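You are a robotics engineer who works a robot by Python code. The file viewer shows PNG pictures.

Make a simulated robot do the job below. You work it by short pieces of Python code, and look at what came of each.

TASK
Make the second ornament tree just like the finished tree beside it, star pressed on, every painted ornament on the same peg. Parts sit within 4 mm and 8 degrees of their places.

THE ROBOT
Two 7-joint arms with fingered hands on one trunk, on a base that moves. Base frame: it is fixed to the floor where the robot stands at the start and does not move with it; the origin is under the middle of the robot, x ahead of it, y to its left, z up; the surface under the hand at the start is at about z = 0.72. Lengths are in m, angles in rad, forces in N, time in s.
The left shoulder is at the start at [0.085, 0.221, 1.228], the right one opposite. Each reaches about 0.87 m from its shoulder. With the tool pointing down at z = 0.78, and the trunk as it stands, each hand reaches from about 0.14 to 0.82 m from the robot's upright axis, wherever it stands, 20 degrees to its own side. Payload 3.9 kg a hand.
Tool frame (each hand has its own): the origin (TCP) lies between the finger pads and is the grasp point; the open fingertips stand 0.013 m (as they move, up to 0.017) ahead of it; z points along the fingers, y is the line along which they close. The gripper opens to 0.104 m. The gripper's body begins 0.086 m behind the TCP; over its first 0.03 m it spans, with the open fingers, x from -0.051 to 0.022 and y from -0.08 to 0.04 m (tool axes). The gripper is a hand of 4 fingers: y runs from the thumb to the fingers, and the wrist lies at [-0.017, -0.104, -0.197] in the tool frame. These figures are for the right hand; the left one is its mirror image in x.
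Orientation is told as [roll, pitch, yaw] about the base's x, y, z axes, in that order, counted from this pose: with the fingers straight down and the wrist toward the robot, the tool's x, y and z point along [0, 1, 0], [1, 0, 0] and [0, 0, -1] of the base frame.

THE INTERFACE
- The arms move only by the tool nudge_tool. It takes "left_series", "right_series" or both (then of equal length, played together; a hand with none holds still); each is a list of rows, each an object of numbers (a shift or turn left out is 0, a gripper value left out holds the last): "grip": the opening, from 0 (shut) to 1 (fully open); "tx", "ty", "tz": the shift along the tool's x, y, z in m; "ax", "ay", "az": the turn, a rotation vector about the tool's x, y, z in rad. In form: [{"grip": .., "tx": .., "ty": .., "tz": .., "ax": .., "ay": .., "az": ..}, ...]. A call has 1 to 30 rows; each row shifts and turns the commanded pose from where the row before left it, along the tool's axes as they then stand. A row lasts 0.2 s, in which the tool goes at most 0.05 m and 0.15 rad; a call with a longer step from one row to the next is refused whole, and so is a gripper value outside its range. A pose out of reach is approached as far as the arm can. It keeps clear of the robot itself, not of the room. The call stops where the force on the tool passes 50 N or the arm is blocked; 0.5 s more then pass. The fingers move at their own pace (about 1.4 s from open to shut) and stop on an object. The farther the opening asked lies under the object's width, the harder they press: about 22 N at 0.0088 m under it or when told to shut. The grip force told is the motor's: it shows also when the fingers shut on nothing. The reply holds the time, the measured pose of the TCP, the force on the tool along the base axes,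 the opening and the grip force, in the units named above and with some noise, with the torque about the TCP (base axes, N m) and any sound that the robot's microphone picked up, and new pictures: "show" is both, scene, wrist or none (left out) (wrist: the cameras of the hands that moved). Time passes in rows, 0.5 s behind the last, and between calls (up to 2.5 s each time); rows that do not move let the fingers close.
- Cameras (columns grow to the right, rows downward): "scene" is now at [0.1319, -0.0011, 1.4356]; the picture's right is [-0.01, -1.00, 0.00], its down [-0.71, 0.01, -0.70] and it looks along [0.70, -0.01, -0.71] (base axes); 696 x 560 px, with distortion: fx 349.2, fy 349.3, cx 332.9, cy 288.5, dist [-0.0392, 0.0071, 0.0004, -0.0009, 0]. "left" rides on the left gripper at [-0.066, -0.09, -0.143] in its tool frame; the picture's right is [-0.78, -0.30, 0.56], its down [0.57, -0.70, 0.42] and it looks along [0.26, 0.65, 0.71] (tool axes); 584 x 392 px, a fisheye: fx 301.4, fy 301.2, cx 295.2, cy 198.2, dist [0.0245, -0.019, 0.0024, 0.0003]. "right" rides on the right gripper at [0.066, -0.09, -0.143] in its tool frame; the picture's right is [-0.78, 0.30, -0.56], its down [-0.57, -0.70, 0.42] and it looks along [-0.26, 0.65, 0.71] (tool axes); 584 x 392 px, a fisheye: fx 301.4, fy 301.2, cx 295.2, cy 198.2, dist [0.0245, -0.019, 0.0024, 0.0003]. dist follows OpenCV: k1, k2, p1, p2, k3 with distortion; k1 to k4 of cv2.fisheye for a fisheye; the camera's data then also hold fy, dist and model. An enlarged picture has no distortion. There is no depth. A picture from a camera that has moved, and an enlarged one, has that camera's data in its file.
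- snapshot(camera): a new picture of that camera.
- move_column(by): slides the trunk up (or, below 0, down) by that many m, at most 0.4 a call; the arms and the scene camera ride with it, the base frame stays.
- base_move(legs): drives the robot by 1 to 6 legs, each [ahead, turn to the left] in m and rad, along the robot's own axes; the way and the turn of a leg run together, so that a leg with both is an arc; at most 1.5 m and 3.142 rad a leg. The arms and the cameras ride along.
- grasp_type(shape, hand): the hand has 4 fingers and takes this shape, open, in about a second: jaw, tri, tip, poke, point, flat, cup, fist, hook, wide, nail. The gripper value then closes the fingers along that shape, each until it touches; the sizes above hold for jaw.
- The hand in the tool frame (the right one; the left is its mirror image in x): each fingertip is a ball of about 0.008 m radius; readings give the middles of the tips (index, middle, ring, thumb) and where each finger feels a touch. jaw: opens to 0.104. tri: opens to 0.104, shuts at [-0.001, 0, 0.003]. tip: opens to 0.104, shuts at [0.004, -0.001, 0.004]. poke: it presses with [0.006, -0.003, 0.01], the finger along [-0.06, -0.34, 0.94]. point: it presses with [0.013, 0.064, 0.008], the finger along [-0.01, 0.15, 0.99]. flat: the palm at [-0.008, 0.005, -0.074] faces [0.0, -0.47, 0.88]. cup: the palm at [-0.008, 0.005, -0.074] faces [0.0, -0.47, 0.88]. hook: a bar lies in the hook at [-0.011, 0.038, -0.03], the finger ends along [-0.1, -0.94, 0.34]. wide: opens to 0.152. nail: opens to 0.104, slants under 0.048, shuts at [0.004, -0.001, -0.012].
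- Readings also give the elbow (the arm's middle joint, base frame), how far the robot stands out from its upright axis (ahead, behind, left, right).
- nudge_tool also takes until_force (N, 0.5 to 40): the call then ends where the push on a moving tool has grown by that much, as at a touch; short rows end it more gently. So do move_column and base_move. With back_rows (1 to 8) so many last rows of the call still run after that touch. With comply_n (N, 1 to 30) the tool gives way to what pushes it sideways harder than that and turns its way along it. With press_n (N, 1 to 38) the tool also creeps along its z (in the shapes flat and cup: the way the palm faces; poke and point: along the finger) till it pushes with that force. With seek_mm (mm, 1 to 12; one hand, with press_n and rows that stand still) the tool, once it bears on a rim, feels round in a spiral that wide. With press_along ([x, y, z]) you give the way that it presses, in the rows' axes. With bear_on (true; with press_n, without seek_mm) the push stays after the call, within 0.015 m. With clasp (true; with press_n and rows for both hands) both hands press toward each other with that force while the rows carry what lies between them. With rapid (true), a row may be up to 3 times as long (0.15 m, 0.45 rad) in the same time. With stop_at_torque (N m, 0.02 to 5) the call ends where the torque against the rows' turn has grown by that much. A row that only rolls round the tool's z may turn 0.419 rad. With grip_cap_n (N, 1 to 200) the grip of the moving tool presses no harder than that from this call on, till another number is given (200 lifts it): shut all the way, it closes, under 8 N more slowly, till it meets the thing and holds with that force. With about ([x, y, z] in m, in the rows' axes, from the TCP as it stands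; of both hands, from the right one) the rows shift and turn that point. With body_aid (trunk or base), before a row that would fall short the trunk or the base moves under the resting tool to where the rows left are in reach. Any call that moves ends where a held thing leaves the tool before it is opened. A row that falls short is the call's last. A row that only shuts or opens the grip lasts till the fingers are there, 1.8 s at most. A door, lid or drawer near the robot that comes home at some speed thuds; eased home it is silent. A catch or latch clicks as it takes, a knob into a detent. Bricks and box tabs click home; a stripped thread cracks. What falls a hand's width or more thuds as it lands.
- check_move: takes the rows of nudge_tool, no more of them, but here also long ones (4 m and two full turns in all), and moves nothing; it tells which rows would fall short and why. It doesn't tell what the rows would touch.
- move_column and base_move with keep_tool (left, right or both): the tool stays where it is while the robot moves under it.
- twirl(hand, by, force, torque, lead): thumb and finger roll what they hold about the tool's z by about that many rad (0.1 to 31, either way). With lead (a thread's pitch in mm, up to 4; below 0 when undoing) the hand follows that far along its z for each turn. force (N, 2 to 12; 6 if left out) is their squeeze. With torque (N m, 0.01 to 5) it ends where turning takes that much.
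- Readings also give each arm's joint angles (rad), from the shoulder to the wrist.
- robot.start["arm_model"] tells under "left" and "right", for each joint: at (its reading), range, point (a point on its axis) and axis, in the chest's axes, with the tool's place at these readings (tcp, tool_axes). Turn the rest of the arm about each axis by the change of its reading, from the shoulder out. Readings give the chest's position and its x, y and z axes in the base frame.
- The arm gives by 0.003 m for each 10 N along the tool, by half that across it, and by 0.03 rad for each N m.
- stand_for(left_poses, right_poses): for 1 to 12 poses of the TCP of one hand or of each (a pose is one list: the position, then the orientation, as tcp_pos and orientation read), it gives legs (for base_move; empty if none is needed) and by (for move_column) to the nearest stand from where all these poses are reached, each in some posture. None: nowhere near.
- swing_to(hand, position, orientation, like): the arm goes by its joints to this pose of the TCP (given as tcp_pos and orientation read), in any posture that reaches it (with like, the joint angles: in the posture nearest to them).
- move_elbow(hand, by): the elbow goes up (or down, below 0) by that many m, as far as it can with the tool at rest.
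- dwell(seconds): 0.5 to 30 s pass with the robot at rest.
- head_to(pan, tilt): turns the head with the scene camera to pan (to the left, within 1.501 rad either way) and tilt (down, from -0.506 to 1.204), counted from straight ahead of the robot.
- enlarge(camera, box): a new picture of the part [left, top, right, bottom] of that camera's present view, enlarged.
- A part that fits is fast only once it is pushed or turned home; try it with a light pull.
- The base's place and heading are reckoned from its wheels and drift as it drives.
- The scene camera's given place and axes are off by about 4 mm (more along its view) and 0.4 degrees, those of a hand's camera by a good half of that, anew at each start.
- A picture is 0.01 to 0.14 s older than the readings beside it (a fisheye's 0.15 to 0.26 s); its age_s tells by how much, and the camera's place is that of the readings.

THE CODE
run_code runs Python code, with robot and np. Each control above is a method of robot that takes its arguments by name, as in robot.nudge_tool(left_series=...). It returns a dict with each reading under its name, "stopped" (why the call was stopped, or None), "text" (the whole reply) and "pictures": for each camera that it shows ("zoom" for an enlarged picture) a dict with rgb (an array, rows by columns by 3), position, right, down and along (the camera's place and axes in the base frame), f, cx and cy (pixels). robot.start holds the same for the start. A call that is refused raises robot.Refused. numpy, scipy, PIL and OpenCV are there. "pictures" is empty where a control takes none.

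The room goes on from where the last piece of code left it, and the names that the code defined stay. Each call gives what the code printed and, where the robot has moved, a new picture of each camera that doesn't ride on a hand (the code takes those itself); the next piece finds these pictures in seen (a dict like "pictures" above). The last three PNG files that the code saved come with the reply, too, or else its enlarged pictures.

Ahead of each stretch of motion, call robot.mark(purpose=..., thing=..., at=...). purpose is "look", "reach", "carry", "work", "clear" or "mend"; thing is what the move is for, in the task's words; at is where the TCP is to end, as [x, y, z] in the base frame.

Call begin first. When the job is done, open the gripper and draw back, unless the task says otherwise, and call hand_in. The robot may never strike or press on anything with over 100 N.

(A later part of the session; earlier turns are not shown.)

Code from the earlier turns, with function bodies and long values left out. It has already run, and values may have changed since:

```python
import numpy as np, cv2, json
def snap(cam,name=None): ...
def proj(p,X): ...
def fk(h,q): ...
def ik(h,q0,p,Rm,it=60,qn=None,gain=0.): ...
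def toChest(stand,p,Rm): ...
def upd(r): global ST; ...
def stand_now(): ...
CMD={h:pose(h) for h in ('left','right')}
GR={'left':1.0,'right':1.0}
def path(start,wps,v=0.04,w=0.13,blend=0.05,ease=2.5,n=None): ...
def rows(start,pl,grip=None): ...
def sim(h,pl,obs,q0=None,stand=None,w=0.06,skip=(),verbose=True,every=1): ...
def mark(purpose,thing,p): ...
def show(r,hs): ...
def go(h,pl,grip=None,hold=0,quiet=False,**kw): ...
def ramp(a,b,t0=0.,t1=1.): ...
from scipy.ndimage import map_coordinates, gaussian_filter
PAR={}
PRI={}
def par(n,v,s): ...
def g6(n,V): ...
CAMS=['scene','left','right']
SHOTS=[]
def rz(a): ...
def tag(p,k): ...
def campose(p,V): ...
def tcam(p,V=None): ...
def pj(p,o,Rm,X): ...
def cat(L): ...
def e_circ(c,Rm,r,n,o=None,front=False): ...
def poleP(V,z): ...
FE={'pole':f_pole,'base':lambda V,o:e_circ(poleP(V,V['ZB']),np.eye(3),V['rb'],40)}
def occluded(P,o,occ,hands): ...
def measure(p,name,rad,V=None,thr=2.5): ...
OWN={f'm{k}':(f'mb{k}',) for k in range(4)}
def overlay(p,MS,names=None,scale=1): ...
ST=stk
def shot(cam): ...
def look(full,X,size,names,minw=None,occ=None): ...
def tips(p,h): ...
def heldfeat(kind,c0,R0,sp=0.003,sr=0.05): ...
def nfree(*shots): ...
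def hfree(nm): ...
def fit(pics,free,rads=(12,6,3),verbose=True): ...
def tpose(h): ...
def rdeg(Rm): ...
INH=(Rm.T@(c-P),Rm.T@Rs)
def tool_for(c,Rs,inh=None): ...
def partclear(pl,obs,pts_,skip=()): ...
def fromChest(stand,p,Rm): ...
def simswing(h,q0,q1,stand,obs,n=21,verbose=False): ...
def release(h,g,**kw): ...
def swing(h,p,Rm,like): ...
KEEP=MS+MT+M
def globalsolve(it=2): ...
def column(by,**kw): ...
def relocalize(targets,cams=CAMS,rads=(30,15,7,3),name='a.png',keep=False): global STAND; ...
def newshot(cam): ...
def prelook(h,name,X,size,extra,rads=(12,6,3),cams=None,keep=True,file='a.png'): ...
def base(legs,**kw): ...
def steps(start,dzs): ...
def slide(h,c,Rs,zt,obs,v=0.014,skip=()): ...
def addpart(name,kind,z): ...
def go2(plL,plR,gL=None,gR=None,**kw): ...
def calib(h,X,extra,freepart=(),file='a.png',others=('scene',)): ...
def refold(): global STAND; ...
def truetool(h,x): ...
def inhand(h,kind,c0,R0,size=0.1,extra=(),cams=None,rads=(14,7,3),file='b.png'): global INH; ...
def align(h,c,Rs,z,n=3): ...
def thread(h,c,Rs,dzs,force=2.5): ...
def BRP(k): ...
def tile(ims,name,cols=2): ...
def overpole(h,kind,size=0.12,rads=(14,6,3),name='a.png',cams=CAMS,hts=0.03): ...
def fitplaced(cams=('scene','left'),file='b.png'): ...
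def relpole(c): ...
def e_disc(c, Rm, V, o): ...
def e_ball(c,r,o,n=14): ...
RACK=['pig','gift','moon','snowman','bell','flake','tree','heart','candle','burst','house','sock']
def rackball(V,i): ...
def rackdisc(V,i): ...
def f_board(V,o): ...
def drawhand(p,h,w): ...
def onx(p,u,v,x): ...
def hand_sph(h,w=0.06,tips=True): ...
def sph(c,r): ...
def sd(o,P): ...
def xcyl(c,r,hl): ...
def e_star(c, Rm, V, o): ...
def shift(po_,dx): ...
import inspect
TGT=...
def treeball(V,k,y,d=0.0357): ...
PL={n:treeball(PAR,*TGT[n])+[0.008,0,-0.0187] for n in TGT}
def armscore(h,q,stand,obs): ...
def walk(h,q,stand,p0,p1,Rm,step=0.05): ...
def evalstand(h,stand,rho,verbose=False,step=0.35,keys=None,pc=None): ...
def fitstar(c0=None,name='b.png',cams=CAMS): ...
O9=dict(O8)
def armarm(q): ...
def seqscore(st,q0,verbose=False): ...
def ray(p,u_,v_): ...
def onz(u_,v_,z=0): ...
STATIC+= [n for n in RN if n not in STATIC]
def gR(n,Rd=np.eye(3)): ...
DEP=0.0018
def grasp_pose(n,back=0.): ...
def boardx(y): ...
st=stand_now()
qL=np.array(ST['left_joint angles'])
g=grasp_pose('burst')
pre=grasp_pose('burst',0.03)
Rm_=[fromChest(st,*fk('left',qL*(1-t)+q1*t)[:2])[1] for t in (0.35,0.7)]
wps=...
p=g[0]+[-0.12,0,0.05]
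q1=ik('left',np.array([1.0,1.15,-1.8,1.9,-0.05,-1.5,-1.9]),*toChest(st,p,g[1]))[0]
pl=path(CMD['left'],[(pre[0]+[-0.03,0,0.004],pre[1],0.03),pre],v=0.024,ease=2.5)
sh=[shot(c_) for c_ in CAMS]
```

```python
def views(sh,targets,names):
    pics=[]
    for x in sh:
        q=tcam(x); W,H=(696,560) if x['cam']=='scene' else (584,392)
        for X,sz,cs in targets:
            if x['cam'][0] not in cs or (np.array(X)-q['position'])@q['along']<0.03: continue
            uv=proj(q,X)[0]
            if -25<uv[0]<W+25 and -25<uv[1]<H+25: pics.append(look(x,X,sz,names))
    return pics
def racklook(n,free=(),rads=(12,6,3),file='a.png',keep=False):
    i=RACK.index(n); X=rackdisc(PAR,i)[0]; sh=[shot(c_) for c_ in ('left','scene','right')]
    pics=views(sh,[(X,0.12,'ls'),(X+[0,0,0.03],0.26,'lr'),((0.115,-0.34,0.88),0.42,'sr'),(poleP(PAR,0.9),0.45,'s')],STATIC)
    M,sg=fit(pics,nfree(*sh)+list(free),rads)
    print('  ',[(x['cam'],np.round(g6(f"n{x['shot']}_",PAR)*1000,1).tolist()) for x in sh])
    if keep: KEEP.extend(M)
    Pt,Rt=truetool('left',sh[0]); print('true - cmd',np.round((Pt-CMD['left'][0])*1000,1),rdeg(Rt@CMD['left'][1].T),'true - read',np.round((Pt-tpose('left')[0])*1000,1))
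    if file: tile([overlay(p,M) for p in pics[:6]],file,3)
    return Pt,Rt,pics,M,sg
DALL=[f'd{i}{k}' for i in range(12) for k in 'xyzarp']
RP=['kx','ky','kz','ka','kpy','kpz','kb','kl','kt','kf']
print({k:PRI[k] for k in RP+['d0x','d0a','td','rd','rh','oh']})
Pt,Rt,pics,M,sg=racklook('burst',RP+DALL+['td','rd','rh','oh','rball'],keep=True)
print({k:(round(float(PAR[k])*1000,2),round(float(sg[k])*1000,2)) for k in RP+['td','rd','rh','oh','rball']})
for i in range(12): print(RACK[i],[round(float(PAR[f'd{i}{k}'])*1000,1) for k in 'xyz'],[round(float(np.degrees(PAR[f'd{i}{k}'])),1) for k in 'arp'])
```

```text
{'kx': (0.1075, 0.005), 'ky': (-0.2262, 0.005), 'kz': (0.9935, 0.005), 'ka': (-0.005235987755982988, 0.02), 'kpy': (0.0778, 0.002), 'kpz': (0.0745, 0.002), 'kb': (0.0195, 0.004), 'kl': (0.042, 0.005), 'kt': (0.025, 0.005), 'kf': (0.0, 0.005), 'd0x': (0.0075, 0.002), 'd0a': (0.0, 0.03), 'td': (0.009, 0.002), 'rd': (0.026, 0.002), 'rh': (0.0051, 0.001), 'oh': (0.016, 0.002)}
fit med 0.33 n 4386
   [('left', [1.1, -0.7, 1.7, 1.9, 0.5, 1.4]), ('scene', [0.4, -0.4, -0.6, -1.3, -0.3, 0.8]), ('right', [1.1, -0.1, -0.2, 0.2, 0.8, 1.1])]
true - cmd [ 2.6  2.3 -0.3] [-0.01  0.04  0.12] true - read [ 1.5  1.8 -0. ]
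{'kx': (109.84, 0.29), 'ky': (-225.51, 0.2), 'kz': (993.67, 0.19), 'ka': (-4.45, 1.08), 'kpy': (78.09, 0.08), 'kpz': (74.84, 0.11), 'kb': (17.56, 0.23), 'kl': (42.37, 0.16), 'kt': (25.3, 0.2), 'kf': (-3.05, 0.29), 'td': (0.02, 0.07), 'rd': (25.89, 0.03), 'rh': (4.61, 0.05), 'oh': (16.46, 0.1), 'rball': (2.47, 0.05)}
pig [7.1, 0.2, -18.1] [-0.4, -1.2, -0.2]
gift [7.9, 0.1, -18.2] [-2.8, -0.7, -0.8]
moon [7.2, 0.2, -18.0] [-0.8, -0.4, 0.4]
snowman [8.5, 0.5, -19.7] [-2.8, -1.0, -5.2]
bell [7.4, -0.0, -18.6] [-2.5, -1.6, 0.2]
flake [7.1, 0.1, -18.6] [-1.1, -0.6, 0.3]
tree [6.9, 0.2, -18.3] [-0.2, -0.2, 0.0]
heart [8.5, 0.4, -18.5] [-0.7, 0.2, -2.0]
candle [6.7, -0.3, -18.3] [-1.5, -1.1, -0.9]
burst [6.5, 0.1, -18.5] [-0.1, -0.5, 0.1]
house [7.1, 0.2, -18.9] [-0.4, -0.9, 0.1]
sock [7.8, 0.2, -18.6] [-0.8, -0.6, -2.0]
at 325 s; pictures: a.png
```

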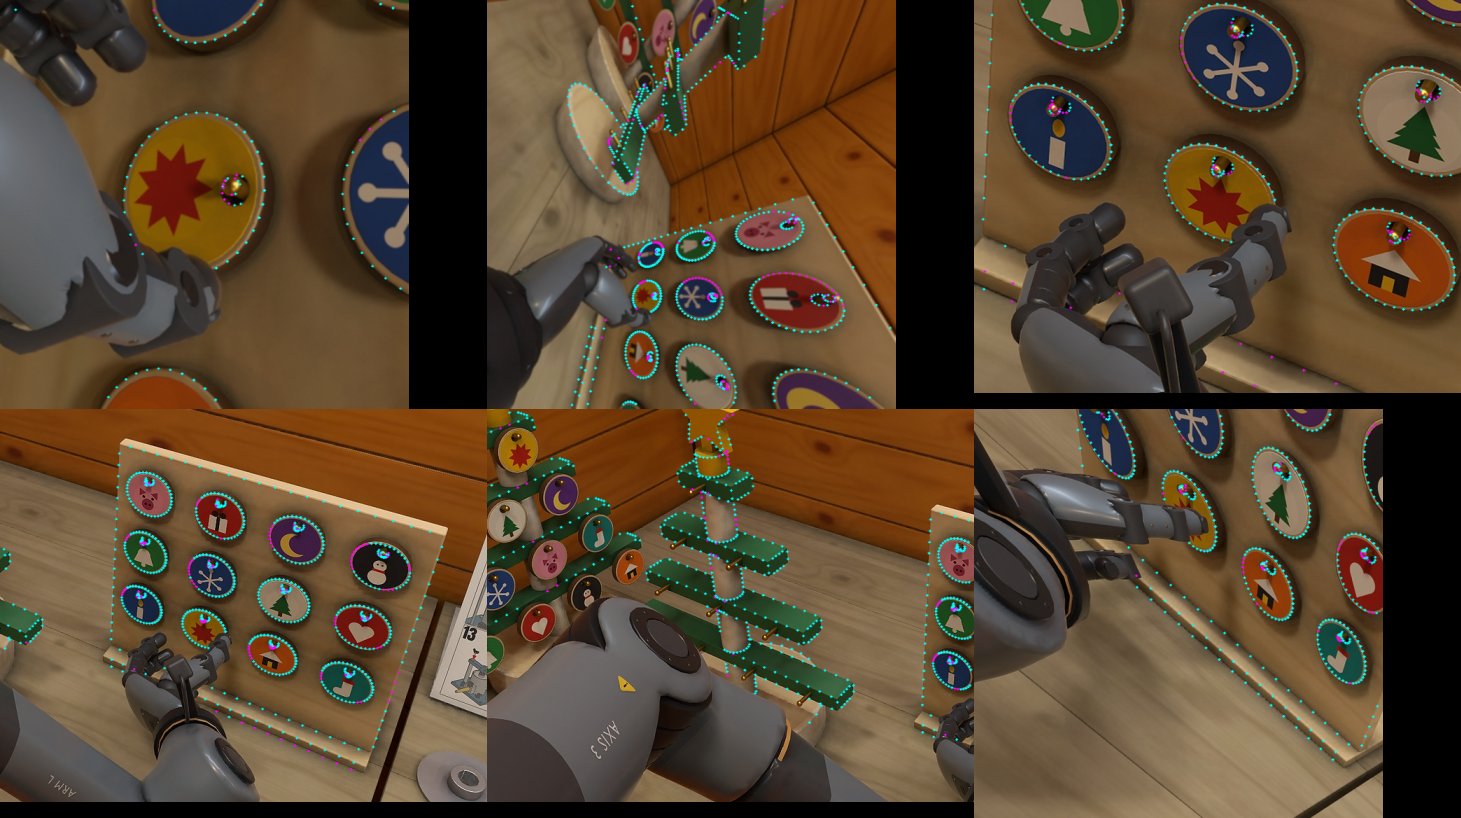

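```python
del KEEP[-len(M):]
PAR.update(kx=0.1076,ky=-0.2247,kz=0.9947,ka=-0.0034,kpy=0.078,kpz=0.0752,kb=0.0197,kl=0.0426,kt=0.0232,kf=-0.0009,td=0.0082,rd=0.0259,rh=0.0048,oh=0.0158,rball=0.0029)
for i in range(12):
    PAR.update({f'd{i}x':0.0082,f'd{i}y':-0.0001,f'd{i}z':-0.0187,f'd{i}a':0.,f'd{i}r':0.,f'd{i}p':0.})
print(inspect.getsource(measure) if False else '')
sh=[shot(c_) for c_ in ('left','scene','right')]
ims=[]
for x,n in ((sh[0],'burst'),(sh[0],'flake'),(sh[0],'house'),(sh[1],'house'),(sh[2],'house'),(sh[2],'tree')):
    p=look(x,rackdisc(PAR,RACK.index(n))[0],0.075,[],minw=30); im=p['rgb'].astype(float); im=(255*(im/255)**0.7).astype(np.uint8); ims.append(im)
tile(ims,'a.png',3)
```

```text
at 325 s; pictures: a.png
```

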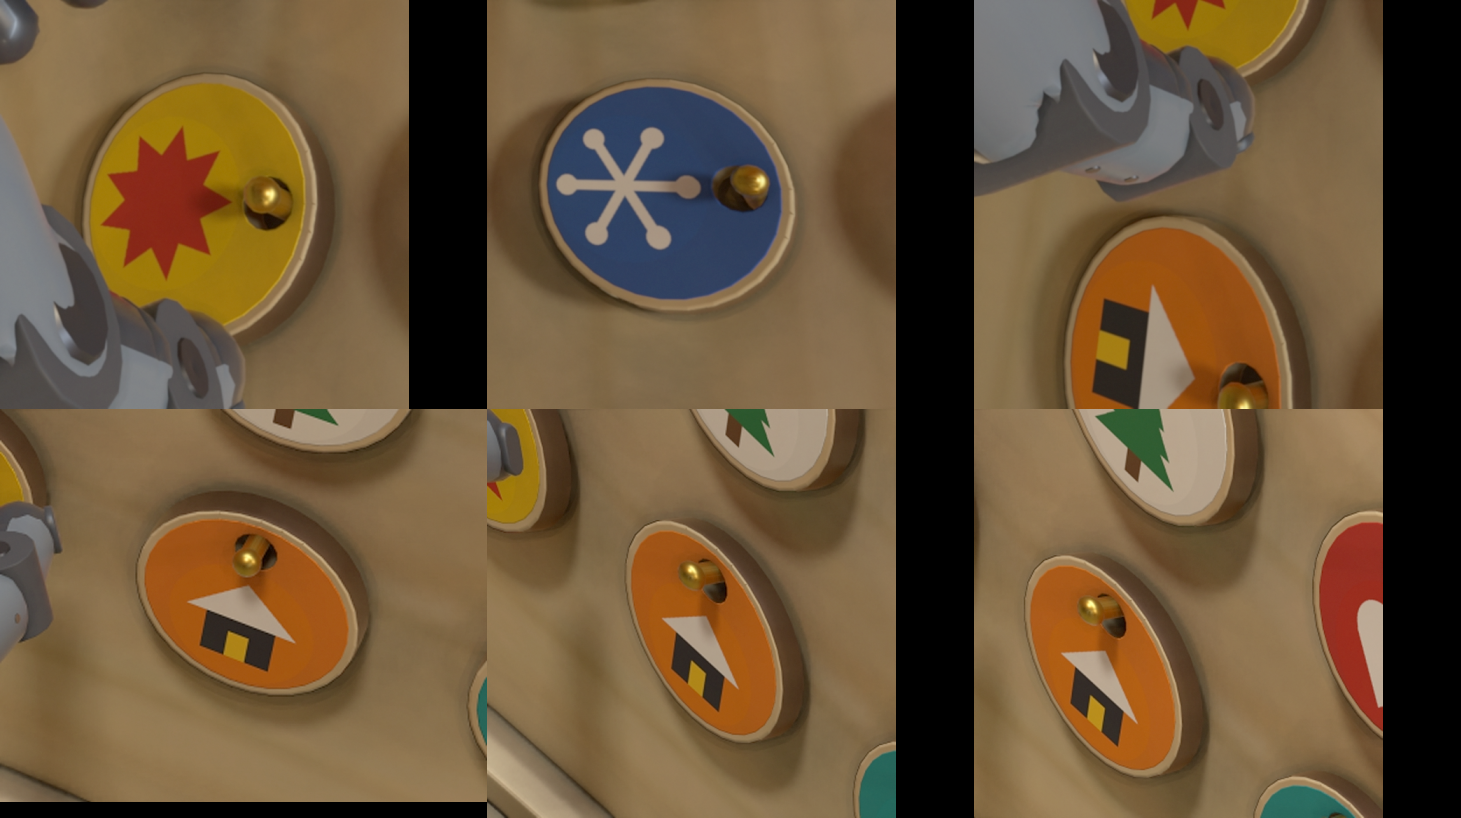

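```python
par('rp',0.0239,0.001)
def e_disc(c,Rm,V,o):
    Rc=np.stack([Rm[:,1],Rm[:,2],Rm[:,0]],1); a=e_circ(c,Rc,V['rp'],48); b=e_circ(c+Rm[:,2]*V['oh'],Rc,V['rh'],16); out=cat([a,b])
    if ((o-c)@Rm[:,0])>-0.15*np.linalg.norm(o-c): out[2][:]=False
    return out
DISC={}
for i in range(12):
    DISC[f'd{i}']=(lambda i:(lambda V:rackdisc(V,i)))(i); FE[f'd{i}']=(lambda i:(lambda V,o:e_disc(*rackdisc(V,i),V,o)))(i)
def measure_disc(p,name,rad):
    V=PAR; o,Rm=campose(p,V); c,Rd=DISC[name](V); P,T_,vis=FE[name](V,o); H,W=p['rgb'].shape[:2]
    vis=vis&(((P-o)@Rm[:,2])>0.03); uv=pj(p,o,Rm,P); t=pj(p,o,Rm,P+T_*1e-4)-uv; t/=np.linalg.norm(t,axis=1)[:,None]; n=np.c_[-t[:,1],t[:,0]]
    vis&=(uv[:,0]>4)&(uv[:,0]<W-5)&(uv[:,1]>4)&(uv[:,1]<H-5)
    if vis.sum()<8: return None
    out=np.where((np.arange(64)<48)[:,None],P-c,c+Rd[:,2]*V['oh']-P); out/=np.linalg.norm(out,axis=1)[:,None]
    mm=((pj(p,o,Rm,P+out*1e-3)-uv)*n).sum(1); n*=np.sign(mm)[:,None]; mm=np.abs(mm); vis&=mm>0.9
    occ=[v for k,v in p.get('occ',{}).items() if k not in OWN.get(name,(name,))]
    ii=np.where(vis)[0]
    if len(ii)<8: return None
    ii=ii[~occluded(P[ii],o,occ,p.get('hands',[]))]; ring=ii[ii<48]
    if len(ring)<8: return None
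    if 'sm' not in p: p['sm']=gaussian_filter(np.sqrt(p['rgb'].astype(np.float32)*255),(0.8,0.8,0))
    samp=lambda Q:np.stack([map_coordinates(p['sm'][...,k],[Q[...,1],Q[...,0]],order=1,mode='nearest') for k in range(3)],-1)
    def chro(x): l=2*np.log(x+25); return np.stack([l[...,0]-l[...,1],l[...,2]-l[...,1],0.22*l[...,1]],-1)
    ref=np.median(chro(samp(pj(p,o,Rm,c+(P[ring]-c)*0.86))),0)
    s_=np.arange(-rad-1,rad+1.01,0.5); w=np.array([-1,0,1.]); Q=uv[ii,None,None]+s_[None,:,None,None]*n[ii,None,None]+w[None,None,:,None]*t[ii,None,None]
    pr=samp(Q).mean(2); G=np.linalg.norm(pr[:,2:]-pr[:,:-2],axis=2); sg=s_[1:-1]; dl=np.maximum(2.2,0.7*mm[ii])[:,None,None]
    Q0=uv[ii,None]+sg[None,:,None]*n[ii,None]
    din=np.linalg.norm(chro(samp(Q0-dl*n[ii,None]))-ref,axis=2); dout=np.linalg.norm(chro(samp(Q0+dl*n[ii,None]))-ref,axis=2)
    good=np.clip((dout-din)/(dout+din+0.03),0,1)**2
    pk=np.zeros_like(G,bool); pk[:,1:-1]=(G[:,1:-1]>=G[:,2:])&(G[:,1:-1]>=G[:,:-2]); sc=np.sqrt(G)*good*np.exp(-0.5*(sg/(rad*0.9))**2)*pk
    j=np.clip(sc.argmax(1),1,len(sg)-2); a=np.arange(len(ii)); g0,g1,g2=G[a,j-1],G[a,j],G[a,j+1]
    off=sg[j]+0.5*np.clip(0.5*(g0-g2)/(g0-2*g1+g2-1e-9),-1,1); ok=(g1>1.5)&pk[a,j]&(good[a,j]>0.12)
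    if not ok.any(): return None
    return dict(p=p,name=name,i=ii[ok],uv=(uv[ii]+off[:,None]*n[ii])[ok],n=n[ii][ok])
def measall(pics,rad): return [M for p in pics for n in p['names'] for M in [(measure_disc if n in DISC else measure)(p,n,rad)] if M is not None]
KEEP[:]=[M for M in KEEP if M['name'] not in DISC]
for i in range(12):
    if f'k{i}' in STATIC: STATIC.remove(f'k{i}')
for i in range(12): PRI[f'd{i}x']=(0.0082,0.0007); PRI[f'd{i}y']=(0,0.0005); PRI[f'd{i}z']=(-0.0187,0.0005); PRI[f'd{i}a']=(0,0.015); PRI[f'd{i}p']=(0,0.015)
RP=['kx','ky','kz','ka','kpy','kpz','kb','kl','kt']
Pt,Rt,pics,M,sg=racklook('burst',RP+DALL+['rp','rh','oh'])
print({k:(round(float(PAR[k])*1000,2),round(float(sg[k])*1000,2)) for k in RP+['rp','rh','oh']})
for i in range(12): print(RACK[i],[round(float(PAR[f'd{i}{k}'])*1000,1) for k in 'xyz'],[round(float(np.degrees(PAR[f'd{i}{k}'])),1) for k in 'arp'])
```

```text
fit med 0.27 n 3302
   [('left', [1.3, -0.8, 1.6, 1.4, -0.1, 1.4]), ('scene', [0.4, -0.2, -0.6, -1.0, -0.2, 0.5]), ('right', [1.1, -0.3, -0.2, 0.6, 1.0, 0.9])]
true - cmd [ 2.5  2.3 -0.1] [-0.04  0.07  0.1 ] true - read [1.5 1.8 0.2]
{'kx': (107.78, 0.26), 'ky': (-225.26, 0.28), 'kz': (994.37, 0.27), 'ka': (-2.76, 1.2), 'kpy': (78.05, 0.14), 'kpz': (75.19, 0.2), 'kb': (19.82, 0.2), 'kl': (42.2, 0.24), 'kt': (24.56, 0.3), 'rp': (23.85, 0.03), 'rh': (4.8, 0.04), 'oh': (16.58, 0.07)}
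pig [7.7, 0.3, -18.7] [0.7, -0.4, 1.3]
gift [8.4, 0.2, -18.7] [-0.1, 0.0, 0.2]
moon [8.4, 0.1, -18.7] [0.1, -0.5, 0.1]
snowman [8.4, 0.1, -18.7] [0.2, -0.2, -0.1]
bell [8.2, -0.0, -18.7] [0.0, -1.1, 0.1]
flake [8.2, -0.1, -18.7] [0.0, -0.2, 0.2]
tree [7.9, -0.1, -18.3] [0.3, 0.2, 0.6]
heart [8.5, 0.1, -18.8] [0.0, 0.0, 0.1]
candle [8.2, -0.1, -18.6] [0.0, -0.4, 0.2]
burst [8.1, -0.1, -18.8] [-0.3, -0.2, -0.4]
house [8.2, -0.1, -18.7] [0.1, -0.0, -0.1]
sock [8.5, 0.0, -18.8] [-0.0, -0.4, -0.2]
at 325 s; pictures: a.png
```

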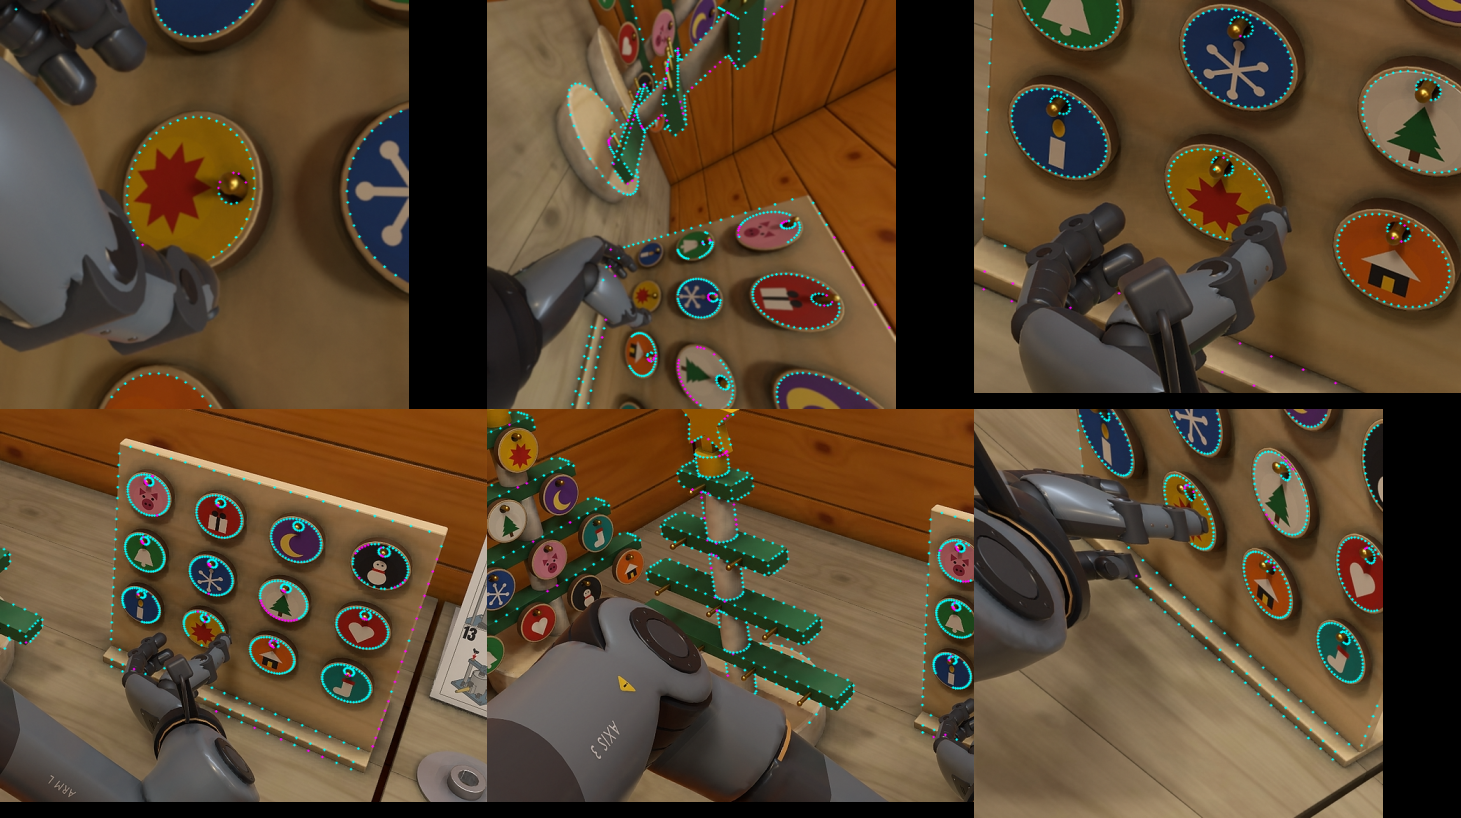

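```python
def tipsT(p,Pt,Rt,extra=()):
    im=(255*(p['rgb']/255.)**0.7).astype(np.uint8); o,Rm=campose(p,PAR)
    for ft in np.array(ST['left_fingertips'])[[0,1,3]]:
        c=Pt+Rt@ft; P=e_ball(c,0.008,o,24)[0]
        for x in pj(p,o,Rm,P): cv2.circle(im,(int(x[0]*4),int(x[1]*4)),4,(0,255,255),-1,cv2.LINE_AA,2)
    for X in extra:
        for x in pj(p,o,Rm,np.atleast_2d(X)): cv2.circle(im,(int(x[0]*4),int(x[1]*4)),5,(255,0,0),-1,cv2.LINE_AA,2)
    return im
def tipview(pics,Pt,Rt,file='b.png',size=0.11,extra=()):
    ims=[]
    for cam in ('left','scene','right'):
        ps=[p for p in pics if SHOTS[p['shot']]['cam']==cam]
        if not ps: continue
        x=dict(snap(cam)); tag(x,ps[0]['shot']); x['cam']=cam; x['hands']=[]
        ims.append(tipsT(look(x,Pt+Rt@[0,0,0.005],size,[],minw=30),Pt,Rt,extra))
    tile(ims,file,3 if len(ims)==3 else 2)
tipview(pics,Pt,Rt)
```

```text
at 325 s; pictures: b.png
```

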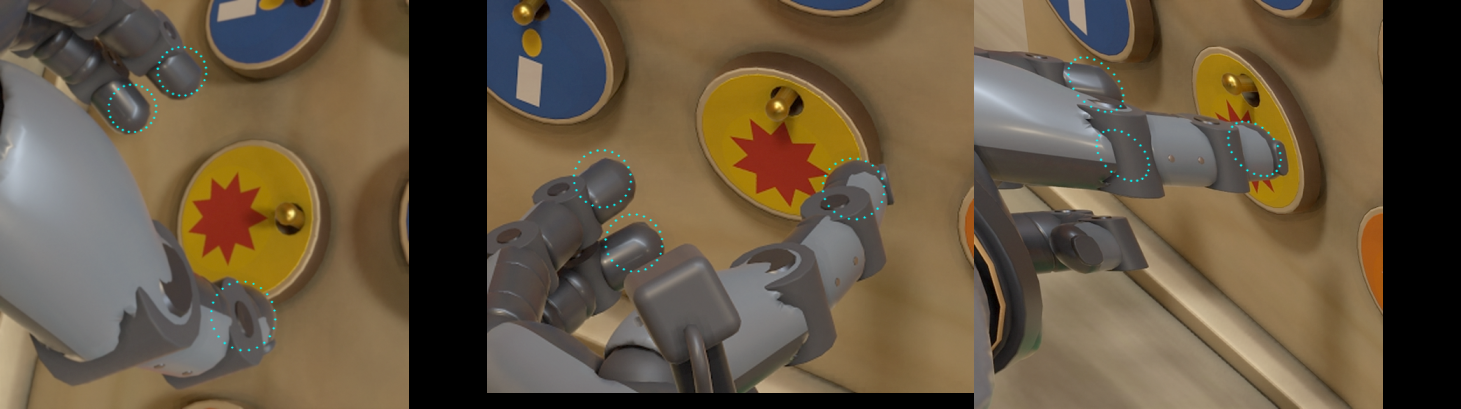

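```python
def grasp_pose(n,back=0.):
    c,Rd=rackdisc(PAR,RACK.index(n)); Rm=gR(n,rz(PAR['ka'])); bx=boardx(c[1])
    return np.array([bx-0.0116-DEP-back,c[1],c[2]])+Rm[:,1]*0.0008,Rm
CMD['left']=(Pt,Rt); g=grasp_pose('burst')
pl=path(CMD['left'],[(g[0]-[0.016,0,0],g[1],0.008),g],v=0.008,ease=2); print(len(pl))
r=go('left',pl,until_force=2.5)
Pt,Rt,pics,M,sg=racklook('burst',[f'd9{k}' for k in 'xyzarp'],rads=(8,4,3),file=None)
tipview(pics,Pt,Rt)
def tiprep(n,Pt,Rt):
    c,Rd=rackdisc(PAR,RACK.index(n))
    for nm,ft in zip(('index','middle','ring','thumb'),ST['left_fingertips']):
        if nm=='ring': continue
        v=Rd.T@(Pt+Rt@ft-c); print('  ',nm,'behind face %.1f  radial gap %.1f  to board %.1f'%(v[0]*1000,(np.hypot(v[1],v[2])-0.0259-0.0075)*1000,(boardx(c[1])-(Pt+Rt@ft)[0])*1000))
tiprep('burst',Pt,Rt)
```

```text
6
left p [ 0.1107 -0.3044  0.8247] dp mm [-3.3 -1.6 -0.1] dR deg [-0.2  -0.03  0.2 ] F [-0.8 -0.2 -0.6] w 0.062 grip 0.0 q [0.998, 0.869, -1.773, 1.346, 0.024, -1.258, -1.936]
fit med 0.27 n 3229
   [('left', [1.3, -0.3, 0.9, 1.4, -0.2, 1.0]), ('scene', [0.5, -0.2, -0.6, -1.0, -0.2, 0.6]), ('right', [1.2, -0.2, 0.1, 0.5, 0.9, 1.1])]
true - cmd [-2.1 -0.5  0.4] [-0.12  0.02  0.23] true - read [1.2 1.1 0.5]
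   index behind face 0.4  radial gap 7.5  to board 10.8
   middle behind face -0.8  radial gap 7.5  to board 12.0
   thumb behind face -0.6  radial gap 5.6  to board 12.5
at 326 s; pictures: scene, b.png
```

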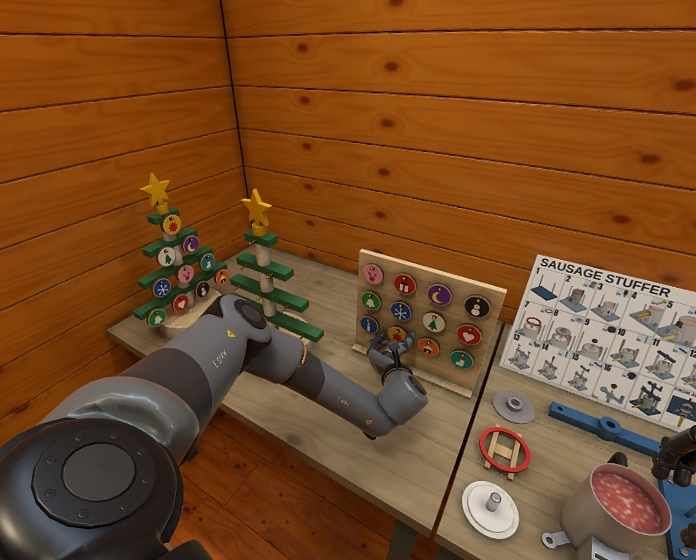

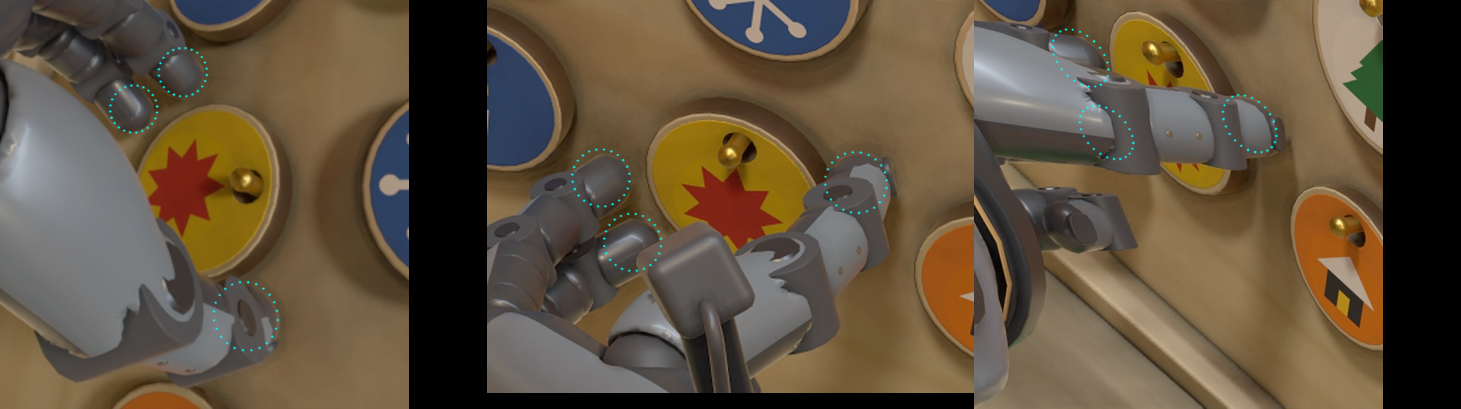

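```python
th=Pt+Rt@ST['left_fingertips'][3]; ims=[]
for cam in ('scene','right'):
    k=[p['shot'] for p in pics if SHOTS[p['shot']]['cam']==cam][0]; x=dict(snap(cam)); tag(x,k); x['cam']=cam; x['hands']=[]
    p=look(x,th+[0.01,0,0],0.045,[],minw=20); nail=th+Rt@[0,-0.004,0.0]
    ex_=[np.array([[th[0]+d,nail[1],nail[2]] for d in (0.008,0.010,0.012)]),np.array([boardx(th[1]),nail[1],nail[2]])]
    ims.append(tipsT(p,Pt,Rt,ex_))
tile(ims,'b.png')
```

```text
at 326 s; pictures: b.png
```

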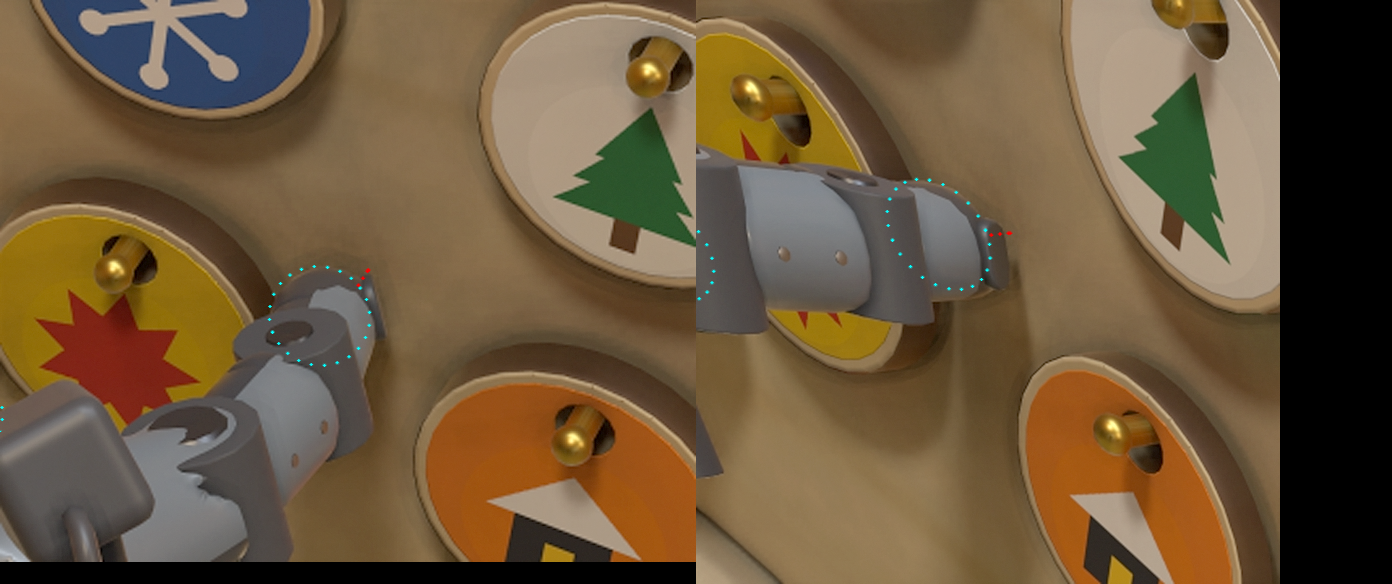

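```python
PP=[]
for cam in ('scene','right'):
    k=[p['shot'] for p in pics if SHOTS[p['shot']]['cam']==cam][0]; x=dict(snap(cam)); tag(x,k); x['cam']=cam; x['hands']=[]
    PP.append(look(x,th+[0.01,0,0],0.045,[],minw=20))
def tri2(ps,uvs):
    A=np.zeros((3,3)); b=np.zeros(3); L=[]
    for p,uv in zip(ps,uvs):
        o,Rm=campose(p,PAR); d=Rm@np.array([(uv[0]-p['cx'])/p['f'],(uv[1]-p['cy'])/p['f'],1]); d/=np.linalg.norm(d); Q=np.eye(3)-np.outer(d,d); A+=Q; b+=Q@o; L.append((Q,o))
    X=np.linalg.solve(A,b); return X,[round(np.linalg.norm(Q@(X-o))*1000,2) for Q,o in L]
for a,b in (((371,277),(1004-696,232)),((384,333),(1008-696,281))):
    X,e=tri2(PP,[a,b]); print(X,e,'tool',np.round(Rt.T@(X-Pt)*1000,1),'to board %.1f'%((boardx(X[1])-X[0])*1000))
print(ST['left_fingertips'])
```

```text
[ 0.1241 -0.3416  0.8494] [np.float64(0.06), np.float64(0.06)] tool [ -0.7 -45.3  12.1] to board 3.2
[ 0.1197 -0.3466  0.8439] [np.float64(0.9), np.float64(0.9)] tool [  6.8 -46.6   8.1] to board 7.6
[[-0.0099, 0.0396, 0.0043], [0.0116, 0.0391, 0.0041], [0.0303, -0.0063, -0.0544], [0.0002, -0.0391, 0.003]]
at 326 s; pictures: 1383_zoom.png, 1385_zoom.png
```

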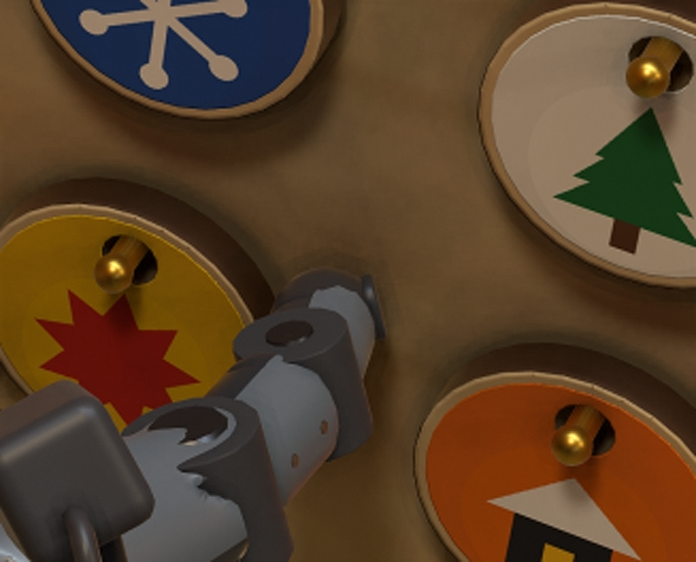

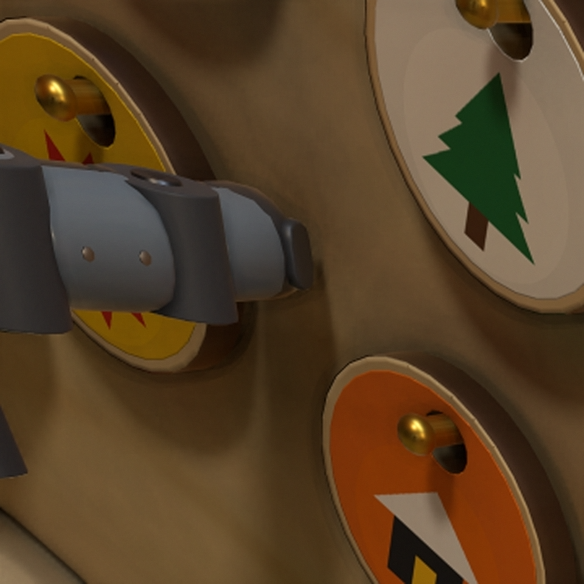

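```python
DEP=0.0015
def grasp_pose(n,back=0.):
    c,Rd=rackdisc(PAR,RACK.index(n)); Rm=gR(n,rz(PAR['ka'])); bx=boardx(c[1])
    return np.array([bx-0.0116-DEP-back,c[1],c[2]])-Rm[:,1]*0.0006,Rm
CMD['left']=(Pt,Rt); g=grasp_pose('burst'); print(np.round((g[0]-Pt)*1000,1))
pl=path(CMD['left'],[g],n=2)
rs=rows(CMD['left'],pl)+[{'grip':0.0}]
r=upd(robot.nudge_tool(left_series=rs,grip_cap_n=6)); CMD['left']=g; GR['left']=0; show(r,['left'])
def helddisc(c0,R0,sp=0.003,sr=0.06):
    nm,po=heldfeat('d',c0,R0,sp,sr); DISC[nm]=po; return nm,po
def racklook2(n,c0,R0,file='a.png',rads=(12,6,3)):
    nm,po=helddisc(c0,R0); sh=[shot(c_) for c_ in ('left','scene','right')]; X=np.array(c0)
    pics=views(sh,[(X,0.1,'lsr'),(X+[0,0,0.03],0.26,'lr'),((0.115,-0.34,0.88),0.42,'sr'),(poleP(PAR,0.9),0.45,'s')],STATIC+[nm])
    for p in pics: p['occ'][nm]=xcyl(X+[0.0041,0,0],0.026,0.0041)
    M,sg=fit(pics,nfree(*sh)+hfree(nm),rads); c,Rd=po(PAR); Pt,Rt=truetool('left',sh[0])
    c1,R1=rackdisc(PAR,RACK.index(n))
    print('disc moved mm',np.round((c-c1)*1000,1),'rot',rdeg(Rd),'sig',[round(float(sg[k])*1000,1) for k in hfree(nm)])
    print('true - cmd',np.round((Pt-CMD['left'][0])*1000,1),rdeg(Rt@CMD['left'][1].T))
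    global INH
    INH=(Rt.T@(c-Pt),Rt.T@Rd)
    print('  tips behind face',[round(float((Rd.T@(Pt+Rt@ft-c))[0])*1000,1) for ft in np.array(ST['left_fingertips'])[[0,1,3]]])
    if file: tile([(255*(overlay(p,M)/255.)**0.75).astype(np.uint8) for p in pics if p['f']>1000 or True][:1]+[(255*(overlay(p,M)/255.)**0.75).astype(np.uint8) for cam in ('scene','right') for p in [[p for p in pics if SHOTS[p['shot']]['cam']==cam][0]] ],file,3)
    return c,Rd,Pt,Rt,pics
STATIC.remove('d9')
c,Rd,Pt,Rt,pics=racklook2('burst',*rackdisc(PAR,9))
```

```text
[ 2.4 -0.6  0.3]
left p [ 0.114  -0.3065  0.8254] dp mm [-0.3 -2.5 -0. ] dR deg [ 0.14 -0.42 -0.19] F [-1.  -1.3 -0.6] w 0.0449 grip 6.0 q [0.998, 0.864, -1.777, 1.333, 0.014, -1.251, -1.932]
  > left_touch: [[-0.01, 0.0283, 0.0069], [0.0091, 0.0248, 0.004], -, [-0.0004, -0.0263, 0.0033]]
fit med 0.29 n 3341
disc moved mm [-0.5 -0.9  0.4] rot [-1.54  0.28 -1.03] sig [0.2, 0.1, 0.2, 6.9, 5.4, 5.7]
true - cmd [ 2.3 -2.   0.4] [ 0.18 -0.41 -0.17]
  tips behind face [6.2, 3.8, 4.2]
at 328 s; pictures: scene, a.png
```

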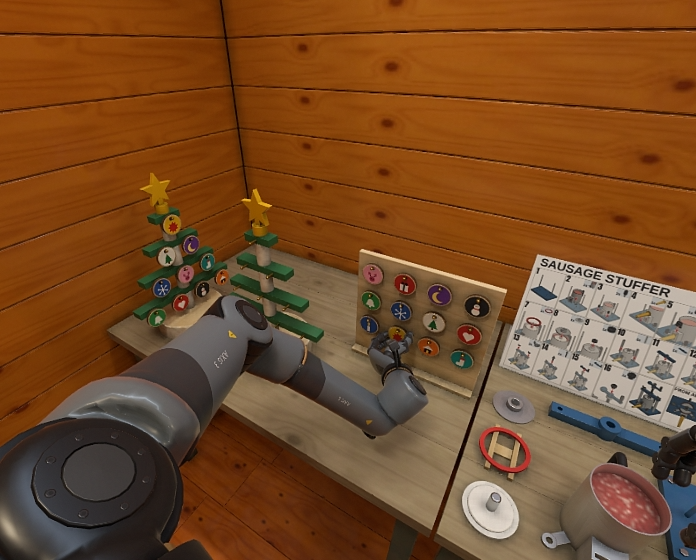

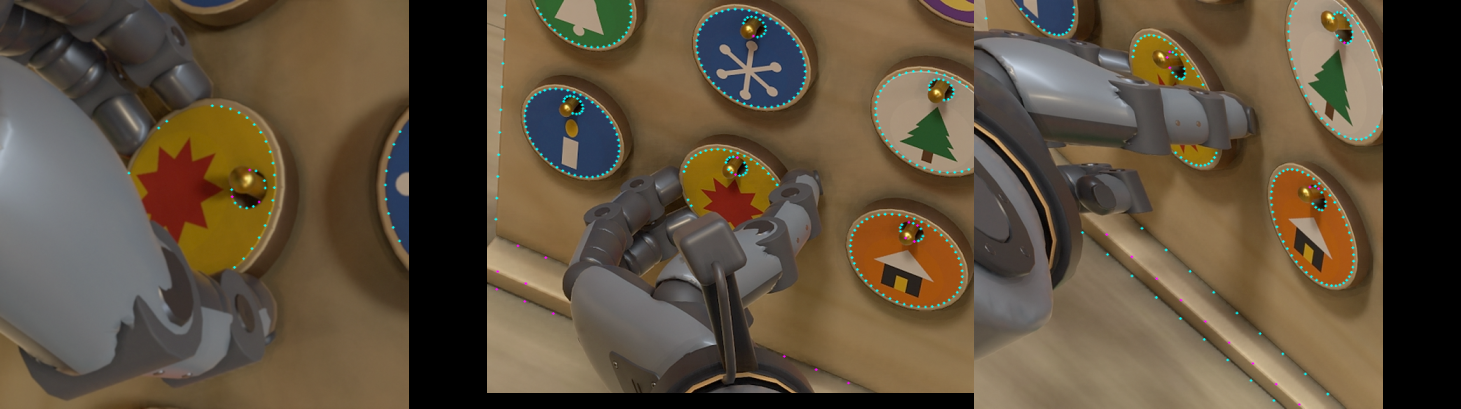

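```python
def pegrack(n): 
    c,Rd=rackdisc(PAR,RACK.index(n)); return c+[0,0,PAR['oh']+0.0023]
def holeerr(c,Rd,peg): 
    h=c+Rd[:,2]*PAR['oh']+Rd[:,0]*0.004; return h-peg
CMD['left']=(Pt,Rt); e=holeerr(c,Rd,pegrack('burst')); print(e*1000)
mark('carry','burst ornament',PL['burst'])
d=np.array([0,-e[1],-e[2]])
pl=[(Pt+d*f+[-x,0,0],Rt,1) for f,x in ((0.4,0.001),(0.85,0.0025),(1,0.0045))]
r=go('left',pl,until_force=2.5)
c,Rd,Pt,Rt,pics=racklook2('burst',c+d-[0.0045,0,0],Rd); print('hole err',holeerr(c,Rd,pegrack('burst'))*1000)
```

```text
[ 3.5653 -0.501  -1.8784]
left p [ 0.1097 -0.3049  0.8265] dp mm [-2.4  0.5 -1.2] dR deg [-0.04  0.04 -0.17] F [-0.   0.1 -0.1] w 0.0452 grip 5.9 q [0.997, 0.88, -1.777, 1.36, 0.009, -1.262, -1.93]
  > left_touch: [[-0.0068, 0.0258, 0.0035], [0.0085, 0.024, 0.0044], -, [0.0018, -0.0264, 0.0033]]
fit med 0.29 n 3374
disc moved mm [-4.2 -1.   2.3] rot [-1.14 -0.35 -0.5 ] sig [0.2, 0.1, 0.1, 6.8, 4.8, 5.7]
true - cmd [ 0.1  1.7 -1.4] [ 0.04  0.07 -0.12]
  tips behind face [4.8, 4.0, 3.4]
hole err [-0.2553 -0.7284  0.0646]
at 329 s; pictures: scene, a.png
```

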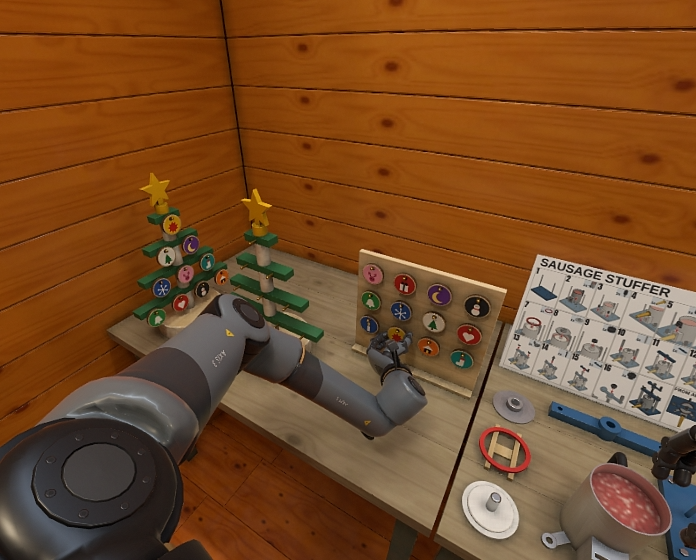

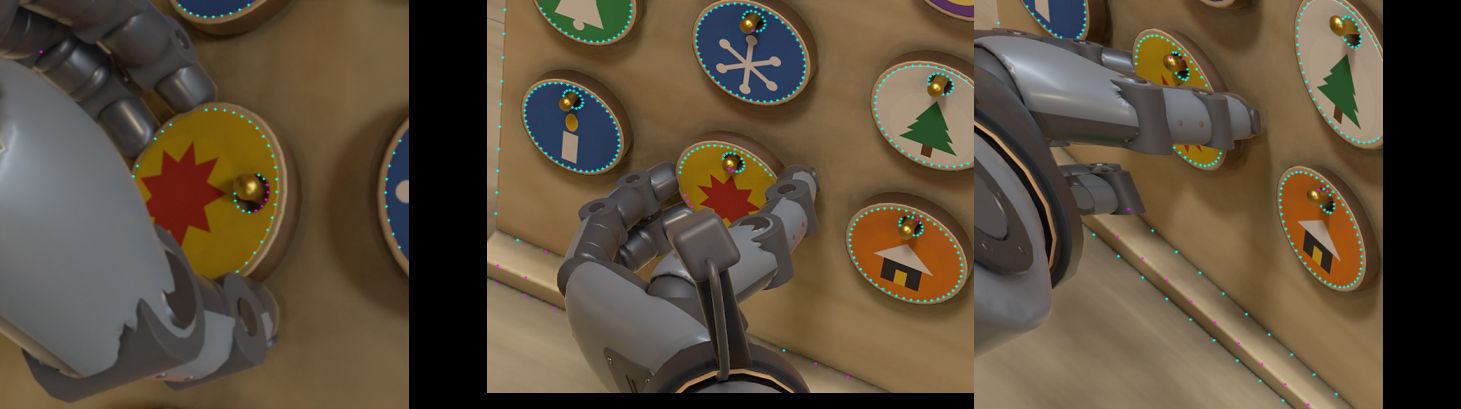

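```python
e=holeerr(c,Rd,pegrack('burst')); d=np.array([0,-e[1],-e[2]]); P0,R0_=CMD['left']
pl=[(P0+d*min(1,x/0.003)+[-x,0,0],R0_,1) for x in (0.002,0.005,0.0085,0.012,0.016,0.02)]
r=go('left',pl,until_force=2.5)
par('pd',0.0357,0.002); par('pz',0.,0.001); par('pp',0.078,0.001)
def tball(V,n):
    k,y=TGT[n]; t=f't{k}'; return np.array([V[t+'x'],V[t+'y'],V[t+'z']+V['tb']/2+V['pz']])+rz(V[t+'a'])@np.array([-V['pd'],y*V['pp']/0.078,0])
def hang_pose(n,back):
    """disc (front centre, R) with its hole on the peg's line; back = 0 at the hanging depth"""
    k,y=TGT[n]; Rb=rz(PAR[f't{k}a']); return tball(PAR,n)+Rb@[PAR['pd']-0.016-0.0037-PAR['td']-back,0,-PAR['oh']],Rb
OD=dict(O9); [OD.pop(k) for k in ('d9','k9')]
DP=np.array([[x,0.026*np.cos(a),0.026*np.sin(a)] for x in (0,0.0082) for a in np.linspace(0,6.28,16)])
tp=tool_for(*hang_pose('burst',0.036)); S0=CMD['left']; print(tp[0])
pl=path(S0,[(np.array([-0.07,-0.25,0.88]),S0[1],0.12),(tp[0]+[-0.04,-0.03,-0.01],tp[1],0.05),tp],v=0.036,ease=3)
sim('left',pl,OD,w=0.05,verbose=2,every=2); print(partclear(pl,OD,DP))
tile([look(shot('left'),c-[0.02,0,0],0.12,[])['rgb']],'a.png',1)
```

```text
left p [ 0.0905 -0.3044  0.8274] dp mm [-1.6  0.3 -0.3] dR deg [-0.04  0.04 -0.17] F [ 0.1 -0.4  0.3] w 0.0452 grip 5.2 q [0.981, 0.92, -1.778, 1.443, -0.014, -1.309, -1.916]
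  > left_touch: [[-0.0076, 0.0251, 0.0045], [0.0086, 0.0243, 0.0044], -, [-0.0002, -0.0259, 0.0028]]
[-0.0553  0.004   1.039 ]
0 [ 0.087  -0.3029  0.8293] [ 0.98  0.93 -1.78  1.46 -0.01 -1.32 -1.92] (0.033, 'd8', 30) 0.0
2 [ 0.0459 -0.2891  0.8426] [ 0.96  1.05 -1.79  1.66 -0.06 -1.4  -1.9 ] (0.059, 'table', 35) 0.0
4 [-0.0144 -0.266   0.8638] [ 0.93  1.23 -1.81  1.92 -0.14 -1.49 -1.87] (0.064, 'b0', 29) 0.0
6 [-0.0574 -0.2248  0.8952] [ 0.9   1.46 -1.85  2.12 -0.22 -1.48 -1.85] (0.051, 'b0', 33) 0.0
8 [-0.0779 -0.1717  0.932 ] [ 0.9   1.72 -1.87  2.23 -0.3  -1.34 -1.84] (0.052, 'b1', 30) 0.0
10 [-0.0852 -0.1154  0.9695] [ 0.91  1.95 -1.86  2.25 -0.34 -1.14 -1.84] (0.058, 'b2', 30) 0.0
12 [-0.0914 -0.059   1.007 ] [ 0.93  2.15 -1.84  2.22 -0.39 -0.92 -1.82] (0.062, 'b2', 30) 0.0
14 [-0.0731 -0.0093  1.0345] [ 0.95  2.2  -1.8   2.1  -0.37 -0.73 -1.81] (0.046, 'b2', 36) 0.0
16 [-0.0553  0.004   1.039 ] [ 0.97  2.16 -1.78  2.02 -0.34 -0.68 -1.83] (0.028, 'b2', 36) 0.0
rows 17 worst (0.028, 'b2', 36, 16) limit margin 0.26 err 0.0000 self 0.205 q [ 0.97  2.16 -1.78  2.02 -0.34 -0.68 -1.83]
(0.0156, 'b3', 16)
at 331 s; pictures: scene, a.png
```

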